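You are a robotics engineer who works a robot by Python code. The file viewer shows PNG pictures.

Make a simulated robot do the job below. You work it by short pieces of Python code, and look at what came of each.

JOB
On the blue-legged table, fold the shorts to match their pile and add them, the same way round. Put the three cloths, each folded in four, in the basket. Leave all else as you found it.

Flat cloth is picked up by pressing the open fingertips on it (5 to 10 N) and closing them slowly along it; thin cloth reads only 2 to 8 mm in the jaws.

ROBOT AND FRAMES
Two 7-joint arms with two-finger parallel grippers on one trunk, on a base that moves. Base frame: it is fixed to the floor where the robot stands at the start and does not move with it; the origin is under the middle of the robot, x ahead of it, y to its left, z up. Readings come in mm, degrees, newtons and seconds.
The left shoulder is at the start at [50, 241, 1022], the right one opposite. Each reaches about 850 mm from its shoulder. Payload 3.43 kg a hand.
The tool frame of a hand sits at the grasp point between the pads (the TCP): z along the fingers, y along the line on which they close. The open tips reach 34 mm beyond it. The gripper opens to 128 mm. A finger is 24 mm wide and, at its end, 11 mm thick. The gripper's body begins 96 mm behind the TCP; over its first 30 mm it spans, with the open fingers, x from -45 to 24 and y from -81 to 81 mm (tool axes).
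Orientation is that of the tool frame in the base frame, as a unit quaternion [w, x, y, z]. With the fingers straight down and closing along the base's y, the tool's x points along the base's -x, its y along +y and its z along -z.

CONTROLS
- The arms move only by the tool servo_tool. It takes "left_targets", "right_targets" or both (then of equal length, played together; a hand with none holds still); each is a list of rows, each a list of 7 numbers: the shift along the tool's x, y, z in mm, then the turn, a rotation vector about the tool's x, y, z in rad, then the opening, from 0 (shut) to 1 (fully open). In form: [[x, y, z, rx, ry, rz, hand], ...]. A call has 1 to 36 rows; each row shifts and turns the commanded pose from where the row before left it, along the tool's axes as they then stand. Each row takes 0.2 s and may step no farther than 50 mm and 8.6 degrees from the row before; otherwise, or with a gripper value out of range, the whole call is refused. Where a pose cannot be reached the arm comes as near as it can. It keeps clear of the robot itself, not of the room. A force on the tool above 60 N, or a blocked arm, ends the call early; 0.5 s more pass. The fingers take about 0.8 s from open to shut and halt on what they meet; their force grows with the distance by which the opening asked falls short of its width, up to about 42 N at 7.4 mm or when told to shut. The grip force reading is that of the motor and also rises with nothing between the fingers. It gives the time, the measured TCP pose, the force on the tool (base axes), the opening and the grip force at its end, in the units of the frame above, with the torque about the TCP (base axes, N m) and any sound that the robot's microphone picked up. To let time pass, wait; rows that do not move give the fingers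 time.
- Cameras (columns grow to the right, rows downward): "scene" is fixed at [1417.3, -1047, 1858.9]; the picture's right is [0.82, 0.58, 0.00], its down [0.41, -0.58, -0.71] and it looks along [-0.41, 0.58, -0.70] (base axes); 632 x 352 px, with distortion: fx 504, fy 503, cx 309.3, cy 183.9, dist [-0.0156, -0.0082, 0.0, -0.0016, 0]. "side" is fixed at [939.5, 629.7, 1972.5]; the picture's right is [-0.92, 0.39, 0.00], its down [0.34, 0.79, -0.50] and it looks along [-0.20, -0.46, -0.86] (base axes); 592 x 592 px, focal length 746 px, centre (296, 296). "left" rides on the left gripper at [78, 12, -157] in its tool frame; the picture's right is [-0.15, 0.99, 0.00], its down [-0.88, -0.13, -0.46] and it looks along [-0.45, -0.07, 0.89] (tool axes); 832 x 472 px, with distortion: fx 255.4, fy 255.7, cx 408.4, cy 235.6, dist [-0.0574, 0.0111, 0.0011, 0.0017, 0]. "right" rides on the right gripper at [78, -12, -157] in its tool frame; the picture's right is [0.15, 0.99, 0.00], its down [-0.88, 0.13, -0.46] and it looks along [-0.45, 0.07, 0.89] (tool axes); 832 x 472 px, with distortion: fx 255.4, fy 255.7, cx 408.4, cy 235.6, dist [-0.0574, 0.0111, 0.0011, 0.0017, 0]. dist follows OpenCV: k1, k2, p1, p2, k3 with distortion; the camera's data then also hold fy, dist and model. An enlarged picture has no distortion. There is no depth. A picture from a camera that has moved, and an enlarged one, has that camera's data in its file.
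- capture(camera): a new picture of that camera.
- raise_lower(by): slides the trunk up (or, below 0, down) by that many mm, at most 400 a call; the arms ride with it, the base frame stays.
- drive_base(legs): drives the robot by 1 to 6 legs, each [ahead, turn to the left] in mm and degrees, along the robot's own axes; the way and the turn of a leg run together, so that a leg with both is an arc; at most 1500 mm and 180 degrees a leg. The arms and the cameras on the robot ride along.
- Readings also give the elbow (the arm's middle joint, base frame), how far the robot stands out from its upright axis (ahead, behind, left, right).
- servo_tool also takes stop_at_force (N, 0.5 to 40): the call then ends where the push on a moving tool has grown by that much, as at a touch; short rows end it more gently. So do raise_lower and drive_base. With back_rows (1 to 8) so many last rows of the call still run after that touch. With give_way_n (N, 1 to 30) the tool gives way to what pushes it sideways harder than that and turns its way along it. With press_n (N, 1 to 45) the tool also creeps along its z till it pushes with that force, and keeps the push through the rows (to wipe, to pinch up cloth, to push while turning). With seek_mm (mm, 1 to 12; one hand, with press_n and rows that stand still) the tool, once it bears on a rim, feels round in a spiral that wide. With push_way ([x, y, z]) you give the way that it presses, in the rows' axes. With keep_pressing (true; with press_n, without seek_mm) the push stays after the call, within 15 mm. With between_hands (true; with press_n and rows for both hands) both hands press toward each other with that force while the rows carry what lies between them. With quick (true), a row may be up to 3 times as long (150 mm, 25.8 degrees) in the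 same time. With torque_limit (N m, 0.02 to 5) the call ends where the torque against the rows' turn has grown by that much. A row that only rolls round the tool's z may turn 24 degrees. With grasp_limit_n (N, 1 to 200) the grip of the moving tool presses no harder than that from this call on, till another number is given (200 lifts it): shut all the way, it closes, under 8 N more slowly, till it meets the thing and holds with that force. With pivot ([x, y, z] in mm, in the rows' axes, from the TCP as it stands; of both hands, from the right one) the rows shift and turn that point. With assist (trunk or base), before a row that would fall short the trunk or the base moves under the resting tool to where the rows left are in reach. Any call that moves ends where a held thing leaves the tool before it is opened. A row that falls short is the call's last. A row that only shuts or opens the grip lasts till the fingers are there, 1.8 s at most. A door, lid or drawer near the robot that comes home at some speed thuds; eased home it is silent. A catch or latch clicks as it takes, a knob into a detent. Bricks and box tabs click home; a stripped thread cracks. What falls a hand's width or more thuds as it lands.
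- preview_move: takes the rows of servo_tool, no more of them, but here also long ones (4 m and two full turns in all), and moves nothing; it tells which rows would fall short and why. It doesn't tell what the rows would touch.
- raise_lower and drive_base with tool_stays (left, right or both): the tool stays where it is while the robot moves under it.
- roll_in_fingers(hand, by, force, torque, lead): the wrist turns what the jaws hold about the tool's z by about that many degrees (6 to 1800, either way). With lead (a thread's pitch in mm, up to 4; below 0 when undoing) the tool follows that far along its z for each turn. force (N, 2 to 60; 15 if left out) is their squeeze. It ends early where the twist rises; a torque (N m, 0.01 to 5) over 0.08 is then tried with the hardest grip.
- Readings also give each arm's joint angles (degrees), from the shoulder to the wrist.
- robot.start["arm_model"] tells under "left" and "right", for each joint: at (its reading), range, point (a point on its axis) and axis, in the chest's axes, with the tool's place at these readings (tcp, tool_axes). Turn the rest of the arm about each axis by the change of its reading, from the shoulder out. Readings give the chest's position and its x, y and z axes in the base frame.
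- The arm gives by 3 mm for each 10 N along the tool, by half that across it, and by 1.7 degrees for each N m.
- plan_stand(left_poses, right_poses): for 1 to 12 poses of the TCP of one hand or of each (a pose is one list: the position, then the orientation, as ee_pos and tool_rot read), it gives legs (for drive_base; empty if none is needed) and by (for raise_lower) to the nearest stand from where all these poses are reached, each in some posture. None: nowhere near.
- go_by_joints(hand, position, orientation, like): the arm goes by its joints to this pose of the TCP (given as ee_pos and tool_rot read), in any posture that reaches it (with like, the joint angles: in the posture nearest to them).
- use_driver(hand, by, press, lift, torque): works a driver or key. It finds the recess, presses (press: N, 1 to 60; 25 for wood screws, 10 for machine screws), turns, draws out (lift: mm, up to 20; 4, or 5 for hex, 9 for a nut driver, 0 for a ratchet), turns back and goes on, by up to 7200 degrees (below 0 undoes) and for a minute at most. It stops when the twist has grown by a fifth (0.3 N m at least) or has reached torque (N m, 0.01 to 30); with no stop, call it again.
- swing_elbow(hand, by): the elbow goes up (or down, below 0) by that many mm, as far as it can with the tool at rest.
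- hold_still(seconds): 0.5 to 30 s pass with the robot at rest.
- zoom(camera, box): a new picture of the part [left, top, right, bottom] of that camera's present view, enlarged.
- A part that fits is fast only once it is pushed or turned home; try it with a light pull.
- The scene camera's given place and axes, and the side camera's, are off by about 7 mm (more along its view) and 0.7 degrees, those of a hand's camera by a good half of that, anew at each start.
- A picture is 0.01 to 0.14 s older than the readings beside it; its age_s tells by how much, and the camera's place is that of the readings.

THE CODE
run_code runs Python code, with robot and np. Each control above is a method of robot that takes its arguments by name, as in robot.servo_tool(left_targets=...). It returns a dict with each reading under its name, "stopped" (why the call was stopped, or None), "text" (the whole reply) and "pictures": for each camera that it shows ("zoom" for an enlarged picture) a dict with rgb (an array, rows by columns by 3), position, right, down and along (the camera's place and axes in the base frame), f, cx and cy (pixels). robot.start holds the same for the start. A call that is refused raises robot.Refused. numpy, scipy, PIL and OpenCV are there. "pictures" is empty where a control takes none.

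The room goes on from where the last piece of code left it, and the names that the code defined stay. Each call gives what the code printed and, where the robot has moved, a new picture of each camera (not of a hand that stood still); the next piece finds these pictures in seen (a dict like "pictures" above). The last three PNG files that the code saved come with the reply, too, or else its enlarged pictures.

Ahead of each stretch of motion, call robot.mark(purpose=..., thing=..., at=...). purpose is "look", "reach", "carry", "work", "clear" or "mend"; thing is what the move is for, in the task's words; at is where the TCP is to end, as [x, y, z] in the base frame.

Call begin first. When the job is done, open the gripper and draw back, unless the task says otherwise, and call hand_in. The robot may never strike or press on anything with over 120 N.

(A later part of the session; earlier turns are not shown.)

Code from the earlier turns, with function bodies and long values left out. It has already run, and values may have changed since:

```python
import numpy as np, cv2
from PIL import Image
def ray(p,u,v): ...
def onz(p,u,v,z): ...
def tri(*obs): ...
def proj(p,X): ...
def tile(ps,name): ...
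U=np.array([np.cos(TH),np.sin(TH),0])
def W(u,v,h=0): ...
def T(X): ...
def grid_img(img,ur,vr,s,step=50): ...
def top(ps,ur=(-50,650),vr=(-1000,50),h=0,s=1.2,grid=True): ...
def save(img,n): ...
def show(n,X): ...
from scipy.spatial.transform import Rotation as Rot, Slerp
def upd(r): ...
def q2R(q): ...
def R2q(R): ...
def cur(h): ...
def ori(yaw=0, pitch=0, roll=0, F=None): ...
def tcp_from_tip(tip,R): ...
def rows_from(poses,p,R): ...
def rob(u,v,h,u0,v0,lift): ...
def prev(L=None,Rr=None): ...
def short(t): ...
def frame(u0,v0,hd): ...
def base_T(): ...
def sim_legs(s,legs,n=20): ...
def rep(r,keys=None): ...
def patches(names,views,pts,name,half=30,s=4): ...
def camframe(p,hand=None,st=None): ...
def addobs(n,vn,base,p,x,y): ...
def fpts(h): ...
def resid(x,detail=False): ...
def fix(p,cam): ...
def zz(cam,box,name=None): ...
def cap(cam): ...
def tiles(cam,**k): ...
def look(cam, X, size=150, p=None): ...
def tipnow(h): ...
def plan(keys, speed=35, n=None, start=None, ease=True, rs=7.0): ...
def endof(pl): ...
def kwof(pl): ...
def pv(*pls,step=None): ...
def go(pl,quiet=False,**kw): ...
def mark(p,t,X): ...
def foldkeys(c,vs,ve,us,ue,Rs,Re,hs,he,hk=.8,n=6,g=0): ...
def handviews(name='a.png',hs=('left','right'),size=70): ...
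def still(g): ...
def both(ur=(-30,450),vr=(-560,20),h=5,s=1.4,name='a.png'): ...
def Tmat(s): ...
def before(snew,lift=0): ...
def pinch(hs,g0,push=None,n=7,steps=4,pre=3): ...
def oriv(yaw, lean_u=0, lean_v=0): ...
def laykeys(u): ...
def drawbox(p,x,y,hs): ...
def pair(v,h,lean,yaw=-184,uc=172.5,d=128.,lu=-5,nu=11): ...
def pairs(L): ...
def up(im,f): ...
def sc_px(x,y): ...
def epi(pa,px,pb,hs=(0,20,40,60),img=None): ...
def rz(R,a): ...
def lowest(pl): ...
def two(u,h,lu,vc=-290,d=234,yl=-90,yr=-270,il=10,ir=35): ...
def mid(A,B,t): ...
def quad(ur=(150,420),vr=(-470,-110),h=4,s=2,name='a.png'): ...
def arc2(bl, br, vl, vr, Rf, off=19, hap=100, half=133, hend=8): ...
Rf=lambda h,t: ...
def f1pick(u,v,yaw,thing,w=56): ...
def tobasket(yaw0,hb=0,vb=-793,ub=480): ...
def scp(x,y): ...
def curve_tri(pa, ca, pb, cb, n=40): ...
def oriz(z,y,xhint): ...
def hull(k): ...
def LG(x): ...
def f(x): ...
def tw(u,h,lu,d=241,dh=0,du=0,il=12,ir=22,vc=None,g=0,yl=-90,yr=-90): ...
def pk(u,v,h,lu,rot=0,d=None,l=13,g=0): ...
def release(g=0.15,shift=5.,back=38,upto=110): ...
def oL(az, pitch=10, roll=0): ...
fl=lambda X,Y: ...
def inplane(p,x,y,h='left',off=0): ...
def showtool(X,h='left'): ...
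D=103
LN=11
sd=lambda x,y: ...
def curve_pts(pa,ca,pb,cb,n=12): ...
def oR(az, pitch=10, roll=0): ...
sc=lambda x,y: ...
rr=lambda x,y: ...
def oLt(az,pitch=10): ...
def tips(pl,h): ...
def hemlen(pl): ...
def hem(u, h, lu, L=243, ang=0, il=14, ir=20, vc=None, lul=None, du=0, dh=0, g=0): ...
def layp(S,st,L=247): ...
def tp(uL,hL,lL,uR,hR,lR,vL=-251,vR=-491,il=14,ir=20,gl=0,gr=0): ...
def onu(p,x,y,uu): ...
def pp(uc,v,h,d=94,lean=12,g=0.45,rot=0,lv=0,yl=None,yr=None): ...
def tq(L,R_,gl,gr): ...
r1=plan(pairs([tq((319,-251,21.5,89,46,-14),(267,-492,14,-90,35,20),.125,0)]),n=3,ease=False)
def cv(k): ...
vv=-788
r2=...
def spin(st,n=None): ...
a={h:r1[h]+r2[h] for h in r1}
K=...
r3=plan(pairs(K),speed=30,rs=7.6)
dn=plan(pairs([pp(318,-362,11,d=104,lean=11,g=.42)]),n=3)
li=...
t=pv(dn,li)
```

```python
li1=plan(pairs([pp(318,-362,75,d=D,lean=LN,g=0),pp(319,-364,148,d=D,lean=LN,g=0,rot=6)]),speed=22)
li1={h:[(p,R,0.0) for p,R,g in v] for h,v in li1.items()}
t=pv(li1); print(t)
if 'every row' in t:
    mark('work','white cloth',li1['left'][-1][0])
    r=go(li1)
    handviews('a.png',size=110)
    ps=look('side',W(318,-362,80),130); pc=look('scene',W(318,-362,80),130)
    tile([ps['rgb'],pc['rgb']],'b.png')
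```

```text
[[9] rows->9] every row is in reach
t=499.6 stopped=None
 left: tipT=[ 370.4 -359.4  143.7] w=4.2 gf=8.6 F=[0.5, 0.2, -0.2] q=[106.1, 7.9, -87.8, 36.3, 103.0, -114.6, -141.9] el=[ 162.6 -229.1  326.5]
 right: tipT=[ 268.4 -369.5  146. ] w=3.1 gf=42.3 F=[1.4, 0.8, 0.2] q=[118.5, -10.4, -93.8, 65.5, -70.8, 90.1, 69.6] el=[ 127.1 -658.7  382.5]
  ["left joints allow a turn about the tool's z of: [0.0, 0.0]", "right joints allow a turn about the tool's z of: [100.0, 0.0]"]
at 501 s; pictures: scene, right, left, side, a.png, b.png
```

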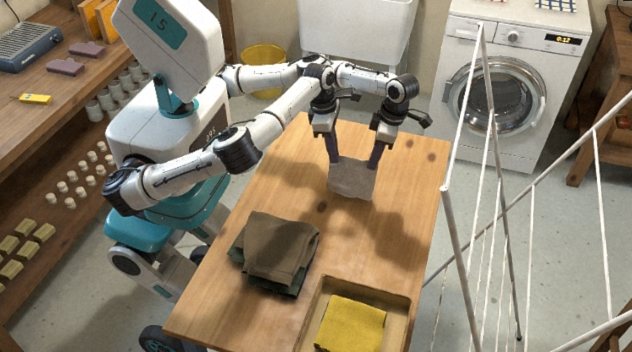

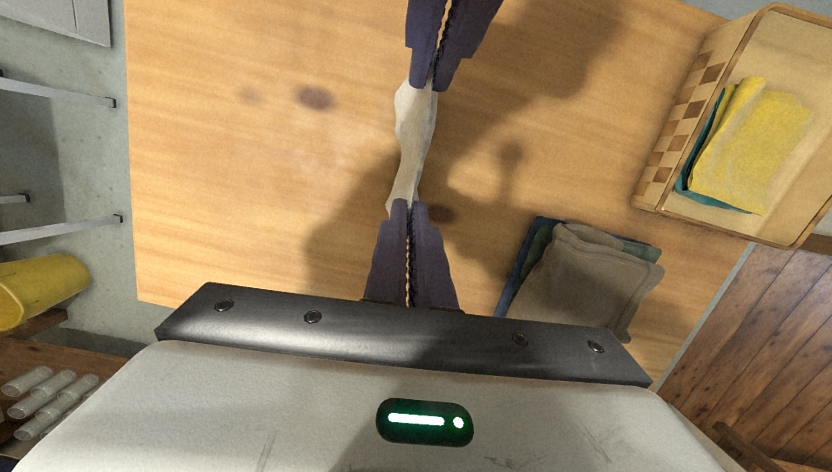

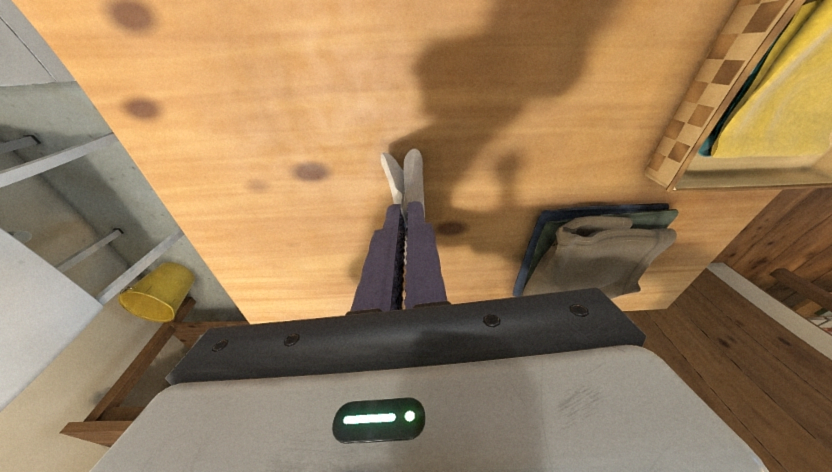

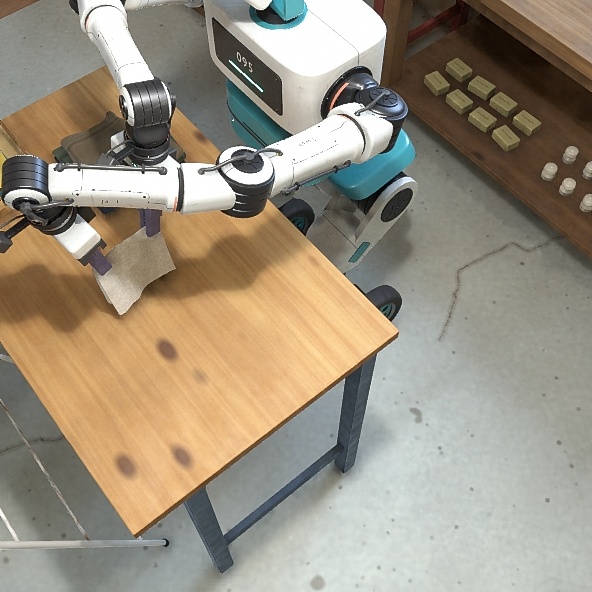

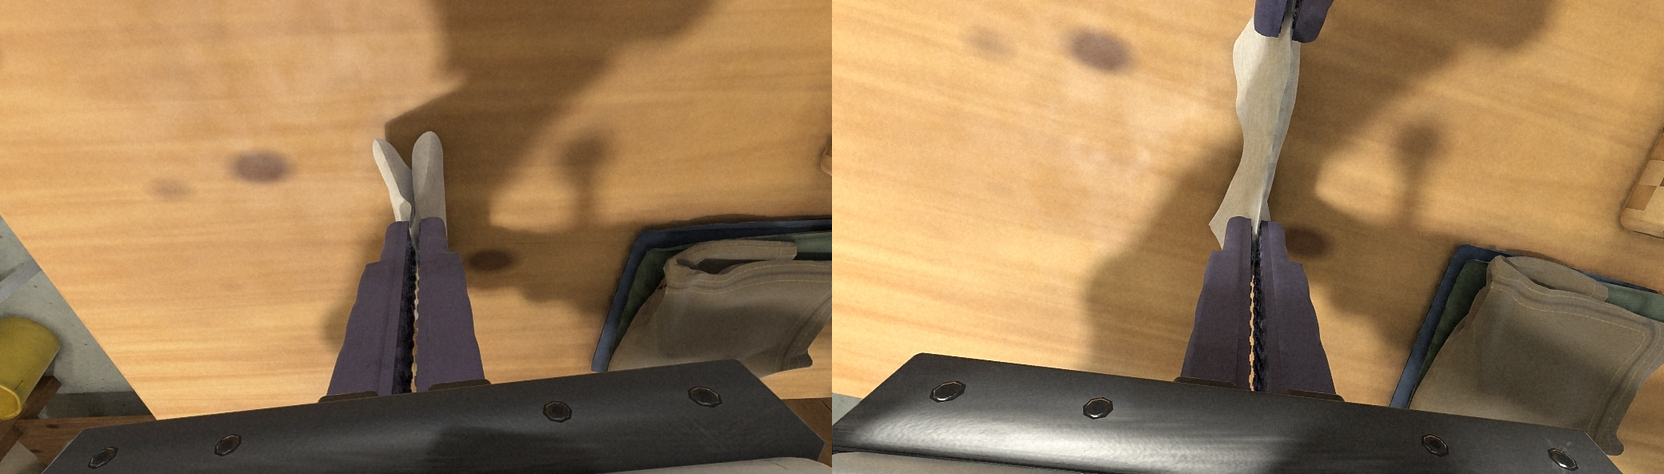

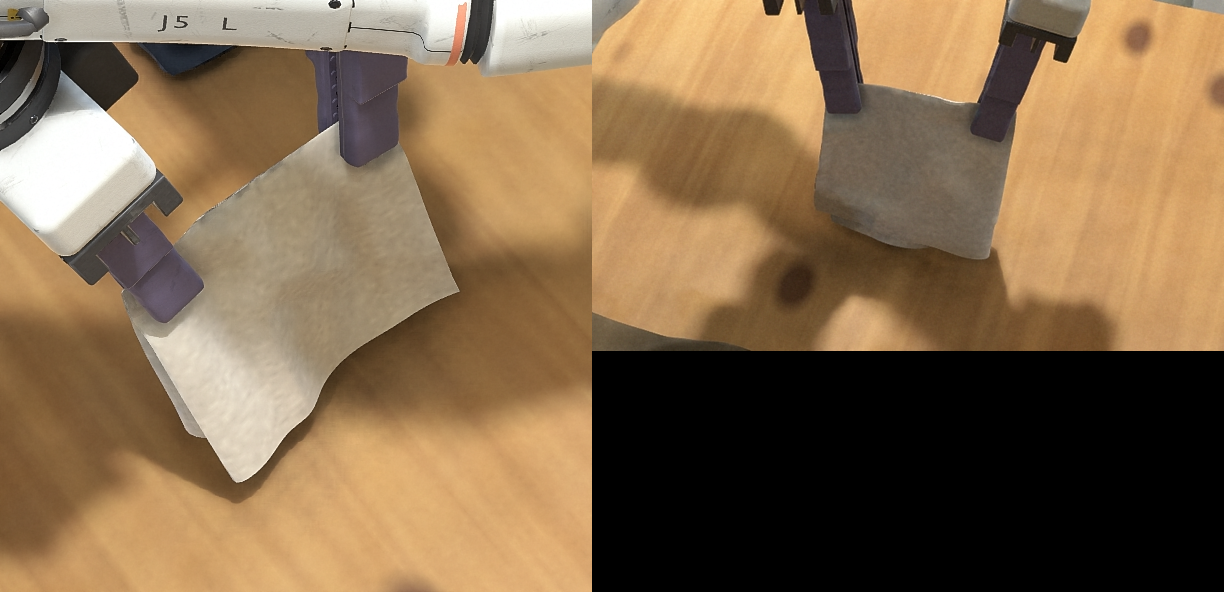

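```python
li2=plan(pairs([pp(322,-385,182,d=D,lean=LN,g=0,rot=24,lv=-2),pp(335,-422,210,d=D,lean=LN,g=0,rot=50,lv=-4),pp(385,-500,225,d=D,lean=LN,g=0,rot=100,lv=-18)]))
sn=sim_legs(base_T(),[[0,-18]])[-1]; bf=before(sn)
bk=plan(pairs([cv(pk(440,-760,210,32,rot=-4,l=LN)),cv(pk(495,-793,179,48,l=LN))]+[cv(pk(u,vv,h+11,l,l=LN)) for u,h,l in((508,160,52),(500,144,52),(472,122,49),(440,94,45),(411,64,42),(390,43,42))]),start=endof(li2))
t=pv(li2); print(t); print(pv(li2,bk))
if 'every row' in t:
    mark('carry','white cloth',li2['left'][-1][0])
    r=go(li2)
    if not r['stopped']:
        mark('carry','white cloth',W(440,-760,230))
        r=rep(robot.drive_base(legs=[[0,-18]])); print(base_T())
    ps=look('side',W(430,-750,40),150); pc=look('scene',W(430,-700,80),200)
    tile([ps['rgb'],pc['rgb']],'b.png')
```

```text
[[16] rows->16] every row is in reach
[[16, 14] rows->30] every row is in reach
t=504.5 stopped=None
 left: tipT=[ 376.6 -448.7  225.3] w=3.8 gf=8.2 F=[-0.6, -0.3, -0.8] q=[116.9, 18.0, -86.3, 73.9, 99.4, -91.4, -23.3] el=[ 133.9 -174.7  377.5]
 right: tipT=[ 394.9 -550.5  224.8] w=3.1 gf=41.6 F=[1.3, 0.7, -0.4] q=[112.2, 19.8, -81.2, 67.5, -79.3, 91.4, -50.9] el=[ 136.4 -821.1  356.5]
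  ["left joints allow a turn about the tool's z of: [150.0, -200.0]", "right joints allow a turn about the tool's z of: [230.0, -120.0]"]
t=506.0 stopped=None
 left: tipT=[ 362.2 -622.3  225. ] w=3.8 gf=8.1 F=[-0.3, 0.6, -1.2] q=[116.8, 18.4, -86.2, 74.6, 99.2, -91.2, -22.8] el=[ 214.8 -285.3  377.5]
 right: tipT=[ 348.1 -724.1  224.1] w=3.1 gf=42.2 F=[2.3, -0.3, 0.2] q=[112.2, 19.9, -81.2, 67.8, -79.3, 91.4, -50.8] el=[  20.2 -903.5  356.5]
[-189.4 -490.4  -18.3]
at 506 s; pictures: scene, right, left, side, b.png
```

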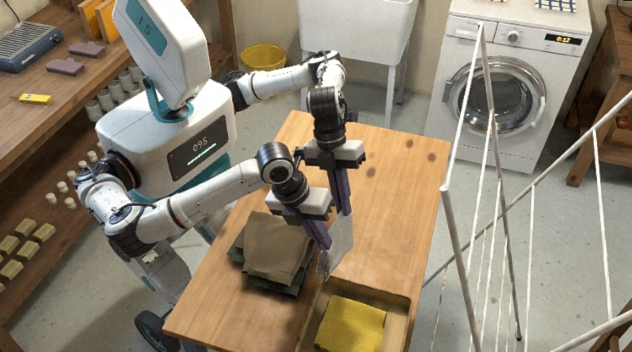

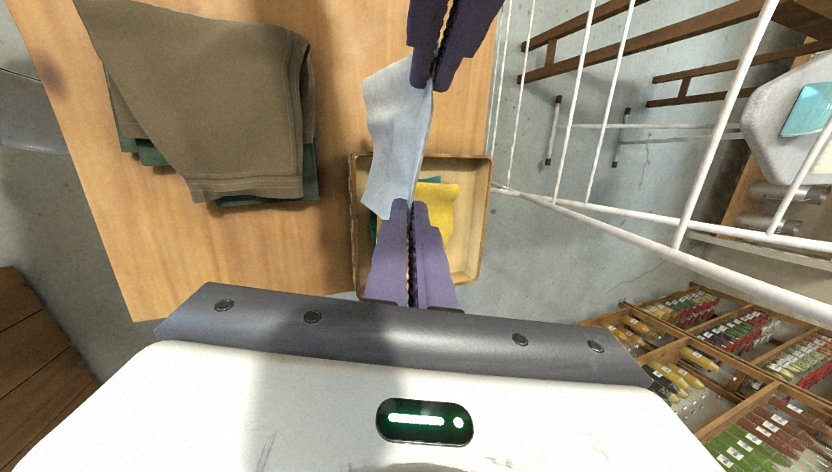

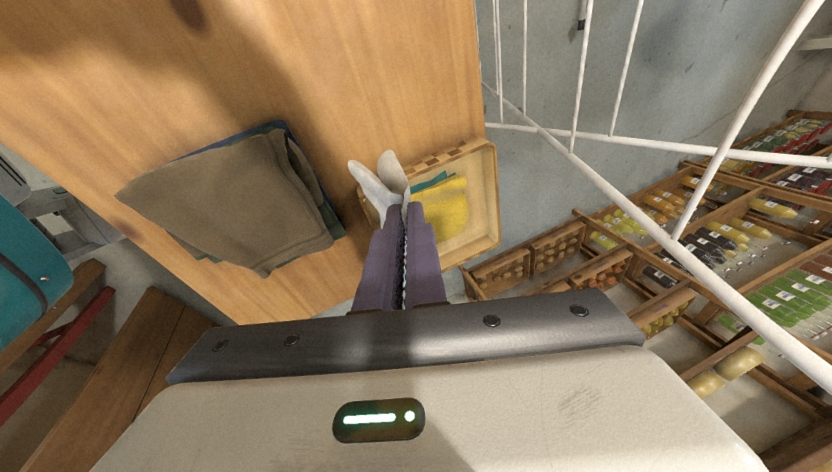

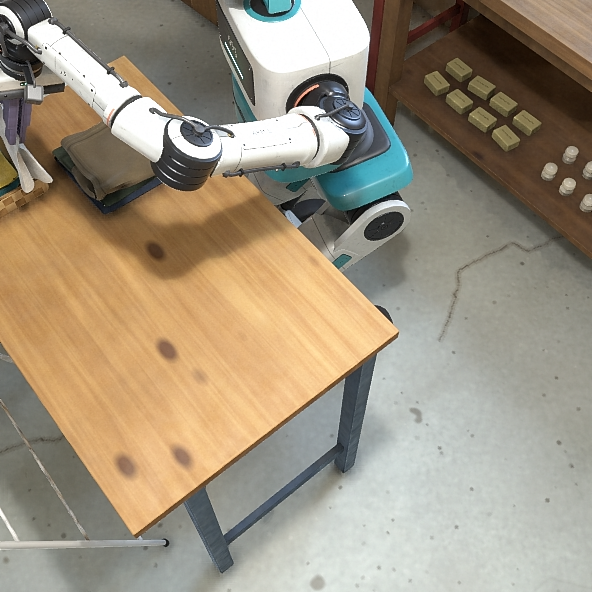

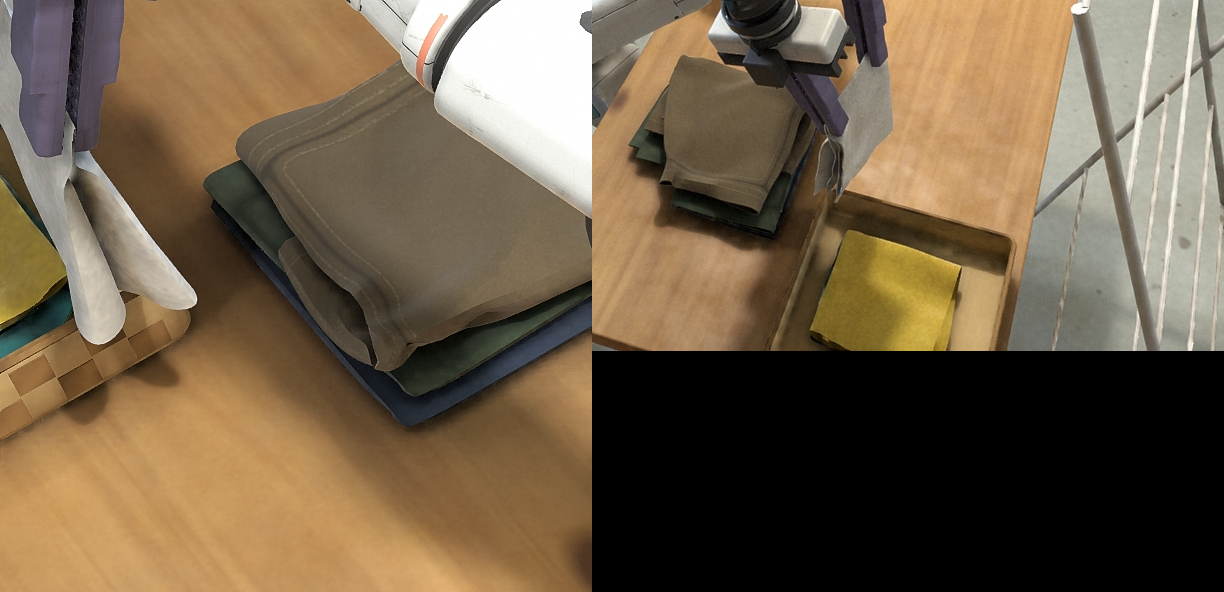

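```python
ca=plan(pairs([pk(440,-758,214,32,rot=-4,l=LN),pk(497,-788,184,49,l=LN)]),speed=28)
t=pv(ca); print(t,lowest(ca))
if 'every row' in t:
    mark('carry','white cloth',ca['left'][-1][0])
    r=go(ca)
    pc=look('scene',W(490,-780,100),120); pr=look('right',W(490,-790,90),130); pl_=look('left',W(490,-790,90),130)
    tile([pc['rgb']],'a.png'); tile([pl_['rgb'],pr['rgb']],'b.png')
```

```text
[[10] rows->10] every row is in reach {'left': 204, 'right': 201}
t=509.3 stopped=None
 left: tipT=[ 496.5 -737.1  183.6] w=3.8 gf=7.4 F=[0.4, 1.6, -0.6] q=[110.2, -2.5, -101.6, 56.2, 68.3, -68.7, -11.8] el=[ 202.9 -399.6  343.5]
 right: tipT=[ 496.9 -839.7  183.6] w=3.1 gf=41.7 F=[2.5, 1.9, -1.1] q=[96.9, 27.8, -78.8, 60.3, -92.1, 55.8, -80.2] el=[  12.4 -943.9  278.5]
  ["left joints allow a turn about the tool's z of: [160.0, -190.0]", "right joints allow a turn about the tool's z of: [250.0, -90.0]"]
at 510 s; pictures: scene, right, left, side, a.png, b.png
```

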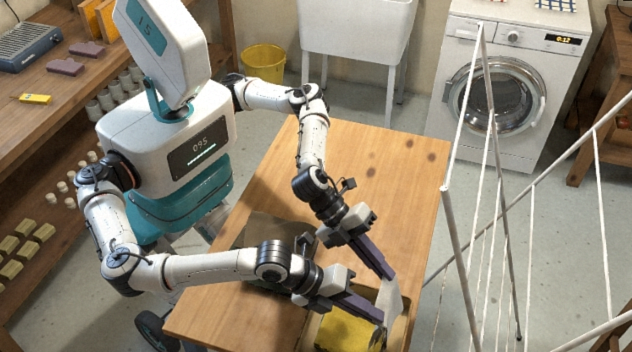

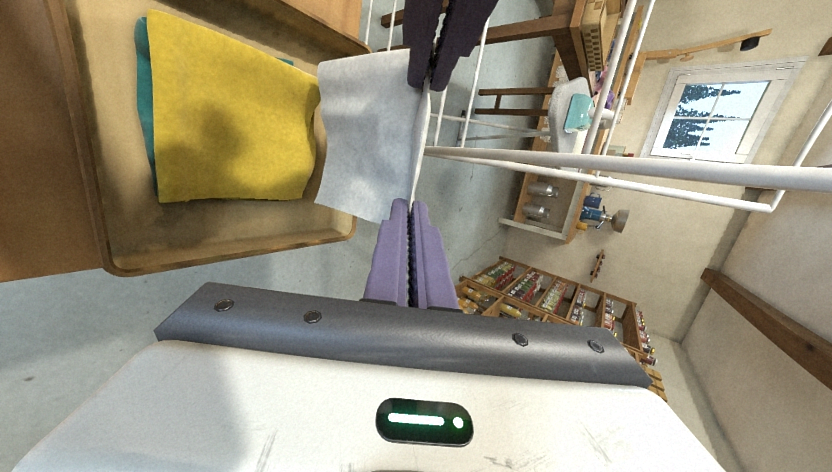

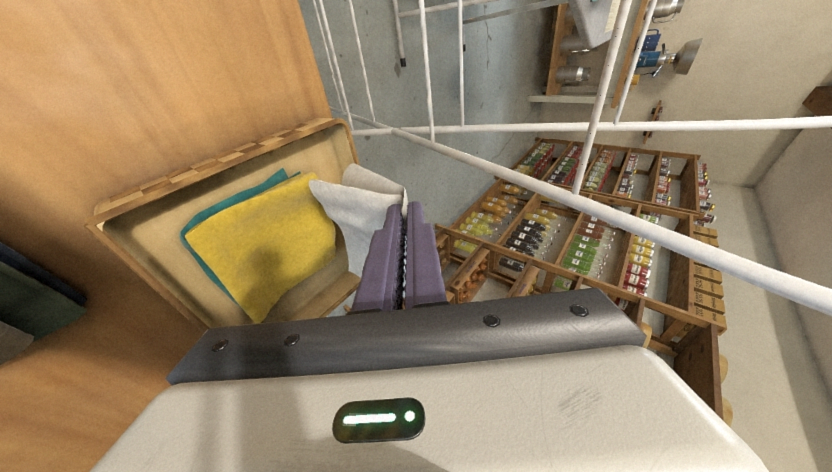

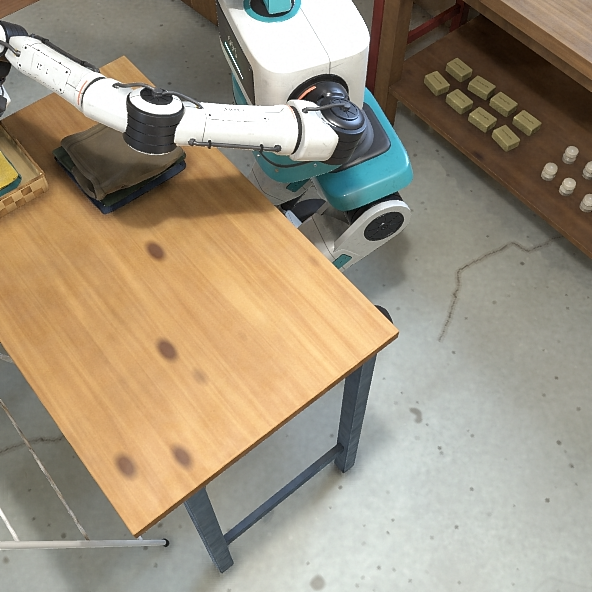

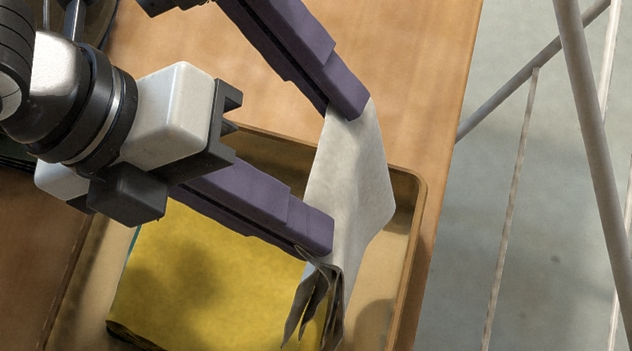

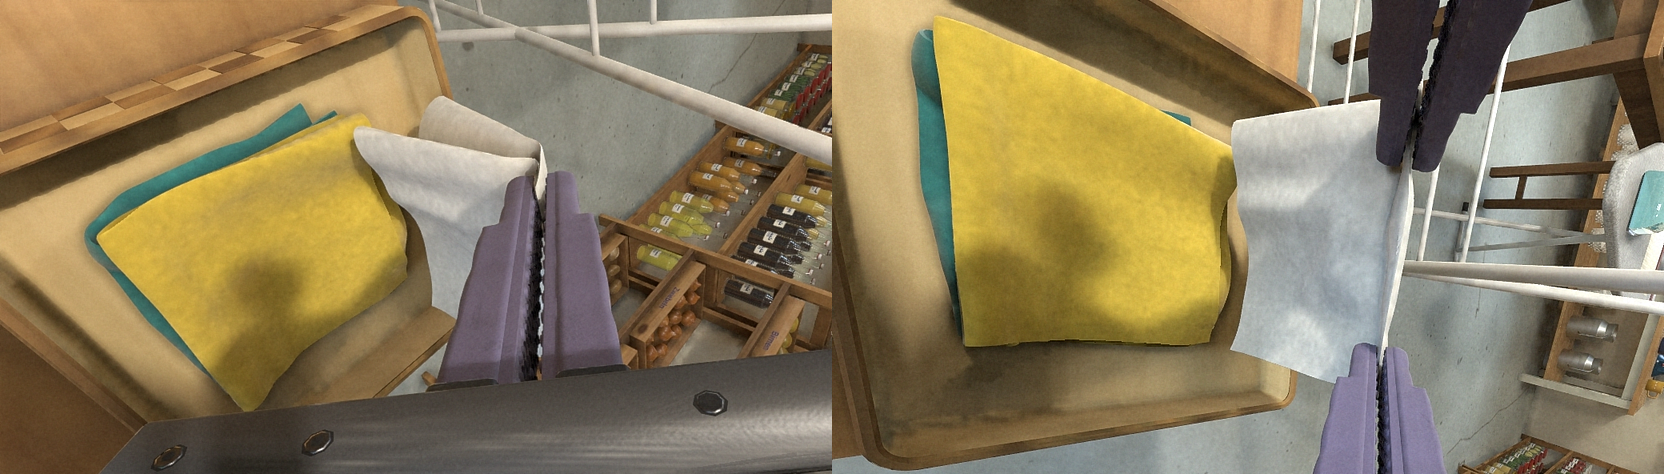

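```python
def pr3(n,*o):
    X,e=tri(*o); print(n,T(X),e)
pr3('near half, left corner',(pl_,354,129),(pr,1233-832,122))
pr3('near half, right corner',(pr,1231-832,349),(pc,281,348))
pr3('far half, left corner',(pl_,436,97),(pc,395,207))
pr3('yellow near-left',(pl_,96,235),(pr,936-832,16))
pr3('yellow near-right',(pl_,247,411),(pr,964-832,345))
pr3('yellow near-right sc',(pc,107,320),(pr,964-832,345))
pr3('yellow far-left',(pl_,362,114),(pr,1236-832,150))
pr3('yellow far-right',(pl_,408,272),(pr,1212-832,338))
```

```text
near half, left corner [ 485.2 -723.5   62. ] [0.4, 0.4]
near half, right corner [ 485.8 -855.6   68.7] [0.5, 0.5]
far half, left corner [ 537.5 -726.    68. ] [0.6, 0.6]
yellow near-left [ 370.2 -724.8   35.3] [0.4, 0.4]
yellow near-right [ 366.1 -858.    33.5] [0.2, 0.2]
yellow near-right sc [ 364.9 -857.3   37.5] [0.7, 0.7]
yellow far-left [ 506.  -729.4   32.8] [0.7, 0.7]
yellow far-right [ 499.2 -857.3   20.4] [0.5, 0.5]
at 510 s; pictures: none, as the robot has not moved
```

```python
def pk2(u,v,hL,hR,lu):
    k=pk(u,v,(hL+hR)/2,lu,l=LN); a=np.degrees(np.arcsin((hL-hR)/D)); Rr=Rot.from_rotvec(np.radians(a)*U).as_matrix(); c=W(u,v,(hL+hR)/2)
    return {h:(c+Rr@(t-c),Rr@R,g) for h,(t,R,g) in k.items()}
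ly=plan(pairs([pk2(506,-794,168,162,52),pk2(504,-797,154,146,53),pk2(493,-798,145,135,53),pk2(470,-797,133,123,51),pk2(444,-795,113,106,48),pk2(415,-793,86,82,45),pk2(393,-791,65,63,43),pk2(382,-790,55,54,43)]),speed=14)
t=pv(ly); print(t,lowest(ly),{h:T(v[0]) for h,v in endof(ly).items()})
if 'every row' in t:
    mark('carry','white cloth',ly['left'][-1][0])
    r=go(ly)
    pc=look('scene',W(440,-790,45),100); pr=look('right',W(440,-790,45),110); pl_=look('left',W(440,-790,45),110)
    tile([pc['rgb']],'a.png'); tile([pl_['rgb'],pr['rgb']],'b.png')
```

```text
[[17] rows->17] every row is in reach {'left': 90, 'right': 85} {'left': array([ 382. , -738.5,   55. ]), 'right': array([ 382. , -841.5,   54. ])}
t=513.6 stopped=None
 left: tipT=[ 382.9 -739.1   55. ] w=3.8 gf=7.5 F=[0.6, 2.6, 0.2] q=[105.0, -1.6, -107.1, 80.9, 62.0, -73.8, 14.6] el=[ 212.9 -397.3  315.5]
 right: tipT=[ 381.9 -841.5   54. ] w=3.1 gf=41.8 F=[0.4, 2.4, 1.3] q=[85.6, 48.8, -83.0, 94.1, -101.9, 50.2, -64.1] el=[  -75.7 -1012.7   227.5]
  ["left joints allow a turn about the tool's z of: [190.0, -200.0]", "right joints allow a turn about the tool's z of: [240.0, -110.0]"]
at 514 s; pictures: scene, right, left, side, a.png, b.png
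```

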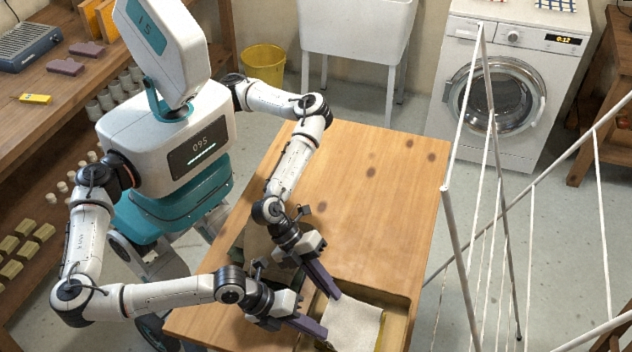

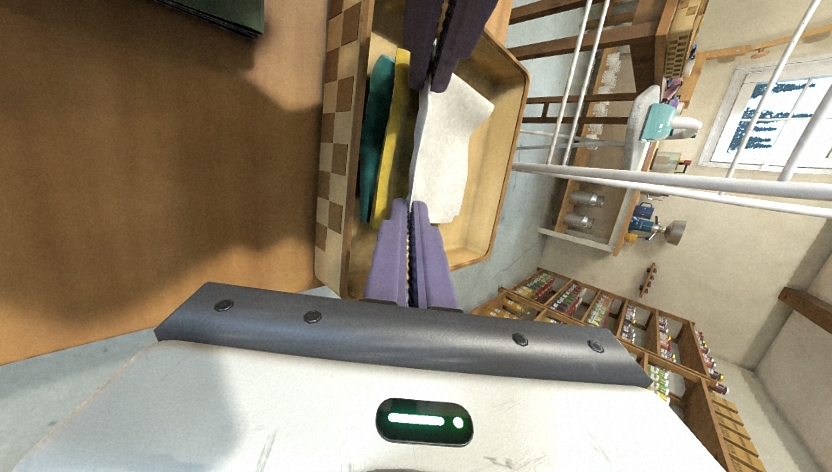

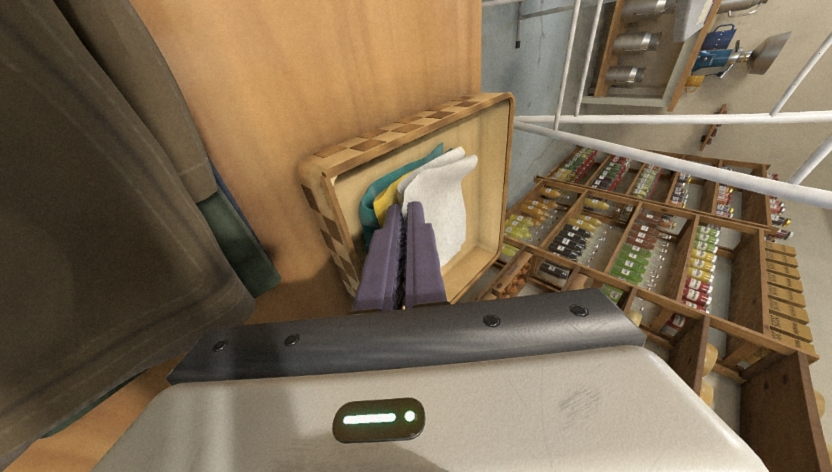

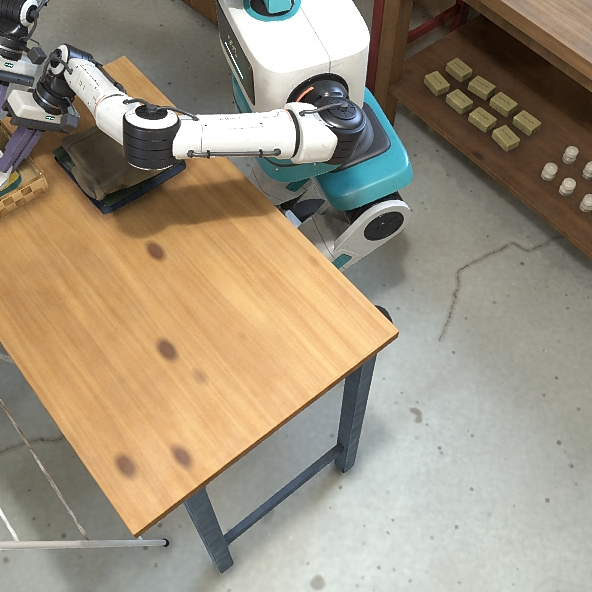

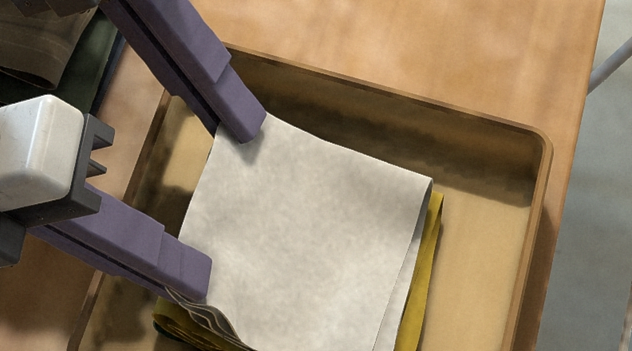

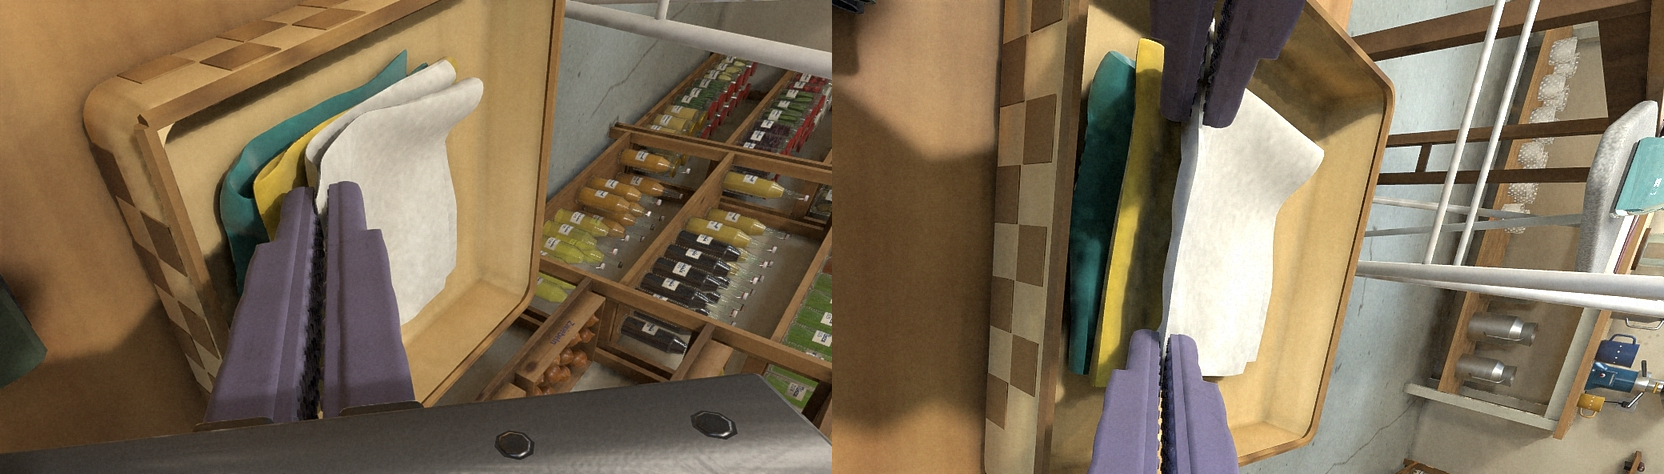

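```python
pr3('top far-left',(pl_,481,86),(pr,1323-832,152),(pc,432,178))
pr3('top far-right',(pl_,414,318),(pr,1246-832,374))
pr3('low far-right',(pl_,441,291),(pr,1258-832,360))
pr3('left near',(pr,1246-832,88),(pc,267,112))
pr3('valley',(pl_,446,137),(pr,1279-832,207))
```

```text
top far-left [ 493.6 -732.1   47.7] [0.4, 0.9, 1.3]
top far-right [ 449.  -851.5   44.8] [8.2, 8.2]
low far-right [ 470.5 -847.    42.1] [3.8, 3.8]
left near [ 392.7 -735.3   69.8] [3.0, 3.0]
valley [ 490.7 -761.7   28.5] [0.3, 0.3]
at 514 s; pictures: none, as the robot has not moved
```

```python
rl=release(shift=1.5,back=40,upto=135)
t=pv(rl); print(t,lowest(rl),{h:T(v[0]) for h,v in endof(rl).items()})
if 'every row' in t:
    mark('clear','white cloth',rl['left'][-1][0])
    r=go(rl)
    pc=look('scene',W(440,-790,45),100); pr=look('right',W(440,-790,45),110); pl_=look('left',W(440,-790,45),110)
    tile([pc['rgb']],'a.png'); tile([pl_['rgb'],pr['rgb']],'b.png')
```

```text
[[11] rows->11] every row is in reach {'left': 89, 'right': 85} {'left': array([ 330. , -724.6,  135. ]), 'right': array([ 329.3, -857.6,  135. ])}
t=516.5 stopped=None
 left: tipT=[ 330.3 -724.8  135.2] w=18.9 gf=0.1 F=[1.3, 0.1, -1.2] q=[114.1, 0.5, -99.6, 90.0, 69.6, -83.1, 15.7] el=[ 201.7 -382.5  364.5]
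 right: tipT=[ 329.6 -857.7  135.3] w=19.2 gf=0.0 F=[-0.1, 0.5, 0.9] q=[94.6, 57.4, -80.1, 102.6, -93.6, 59.2, -64.5] el=[ -119.7 -1030.9   259.5]
  ["left joints allow a turn about the tool's z of: [190.0, -190.0]", "right joints allow a turn about the tool's z of: [230.0, -100.0]"]
at 516 s; pictures: scene, right, left, side, a.png, b.png
```

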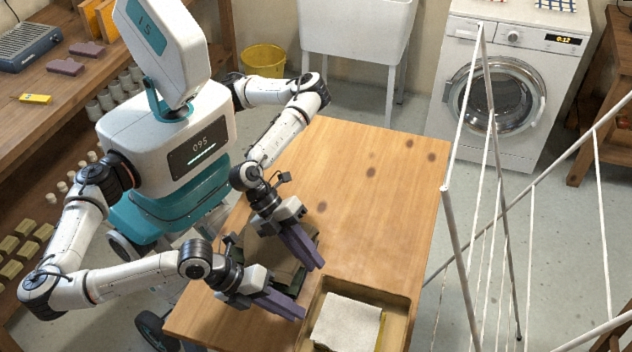

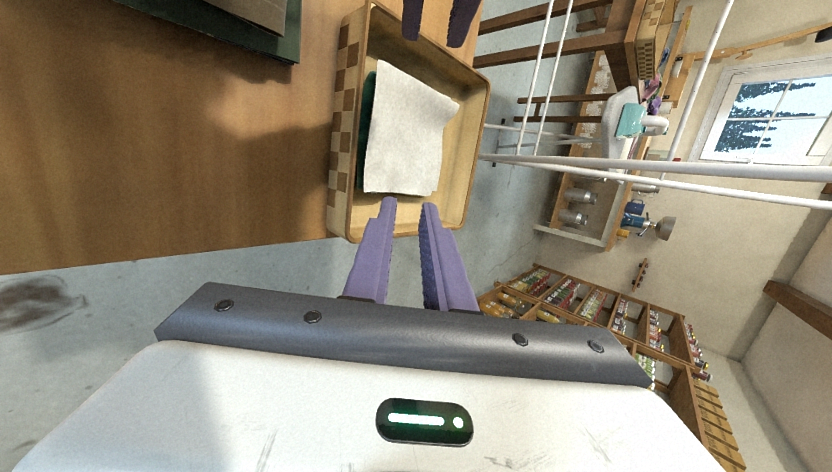

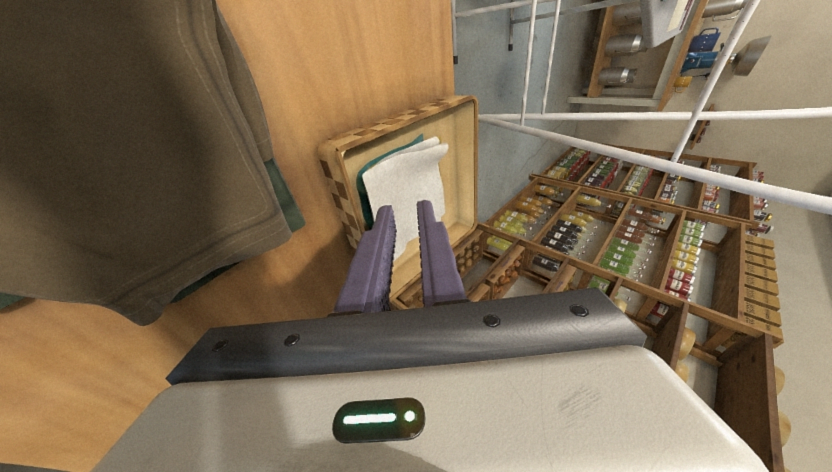

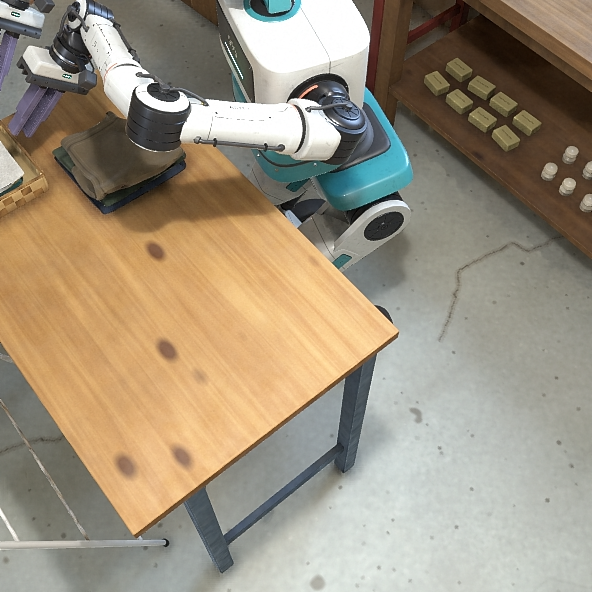

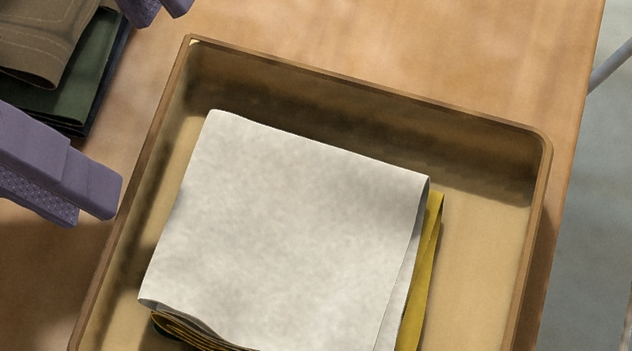

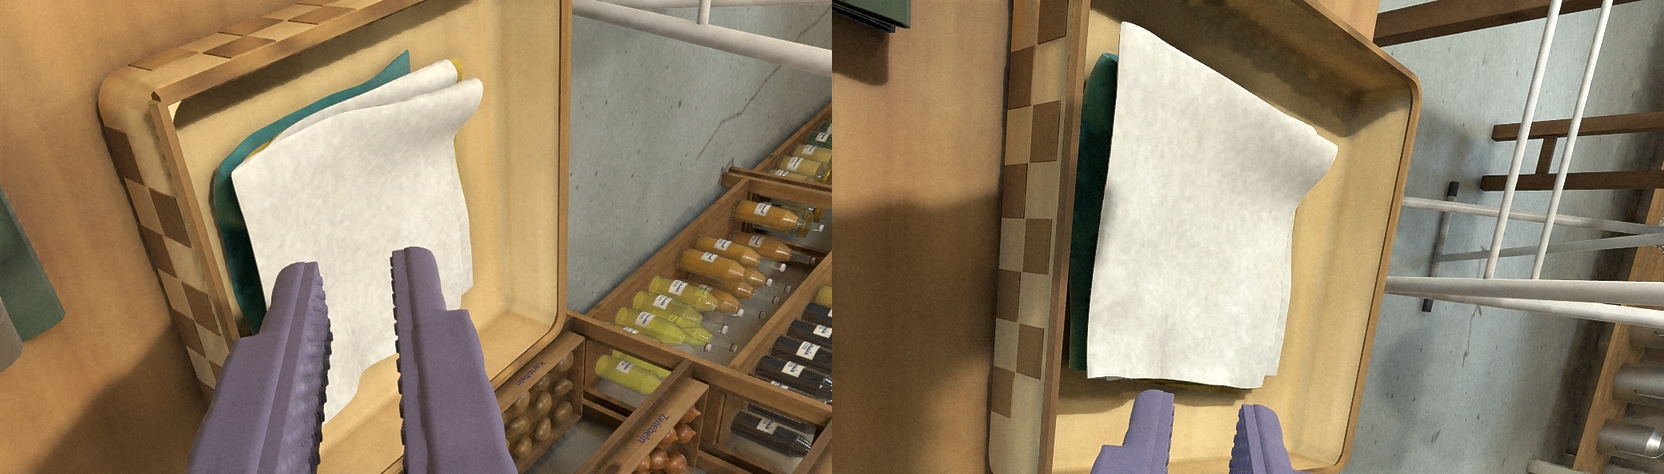

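```python
fin=plan({'left':[(W(310,-640,230),oriv(-100,30,-14),0.6),(W(300,-540,290),oriv(-108,18,-10),1.0)],'right':[(W(300,-875,230),oriv(-98,32,10),0.6),(W(270,-890,290),oriv(-108,20,8),1.0)]},speed=30)
t=pv(fin); print(t,lowest(fin))
if 'every row' in t:
    mark('clear','white cloth',fin['left'][-1][0])
    r=go(fin)
    s0=robot.start['pictures']
    a=np.vstack([s0['scene']['rgb'],cap('scene')['rgb']]); Image.fromarray(a).resize((1264,1408)).save('a.png')
    pc=look('scene',W(300,-700,40),230); ps=look('side',W(200,-650,40),190)
    tile([pc['rgb'],ps['rgb']],'b.png')
```

```text
[[11] rows->11] every row is in reach {'left': 180, 'right': 175}
t=519.3 stopped=None
 left: tipT=[ 299.4 -540.   289.6] w=127.7 gf=0.1 F=[-0.6, 1.3, -0.9] q=[124.9, 27.9, -80.0, 88.3, 104.8, -103.8, -23.5] el=[ 195.2 -228.3  406.5]
 right: tipT=[ 269.8 -889.7  289.9] w=128.1 gf=0.1 F=[0.8, 1.0, -0.1] q=[117.7, 39.1, -77.1, 68.4, -77.8, 104.1, -53.0] el=[ -59.9 -976.7  363.5]
  ["left joints allow a turn about the tool's z of: [150.0, -200.0]", "right joints allow a turn about the tool's z of: [230.0, -120.0]"]
at 519 s; pictures: scene, right, left, side, a.png, b.png
```

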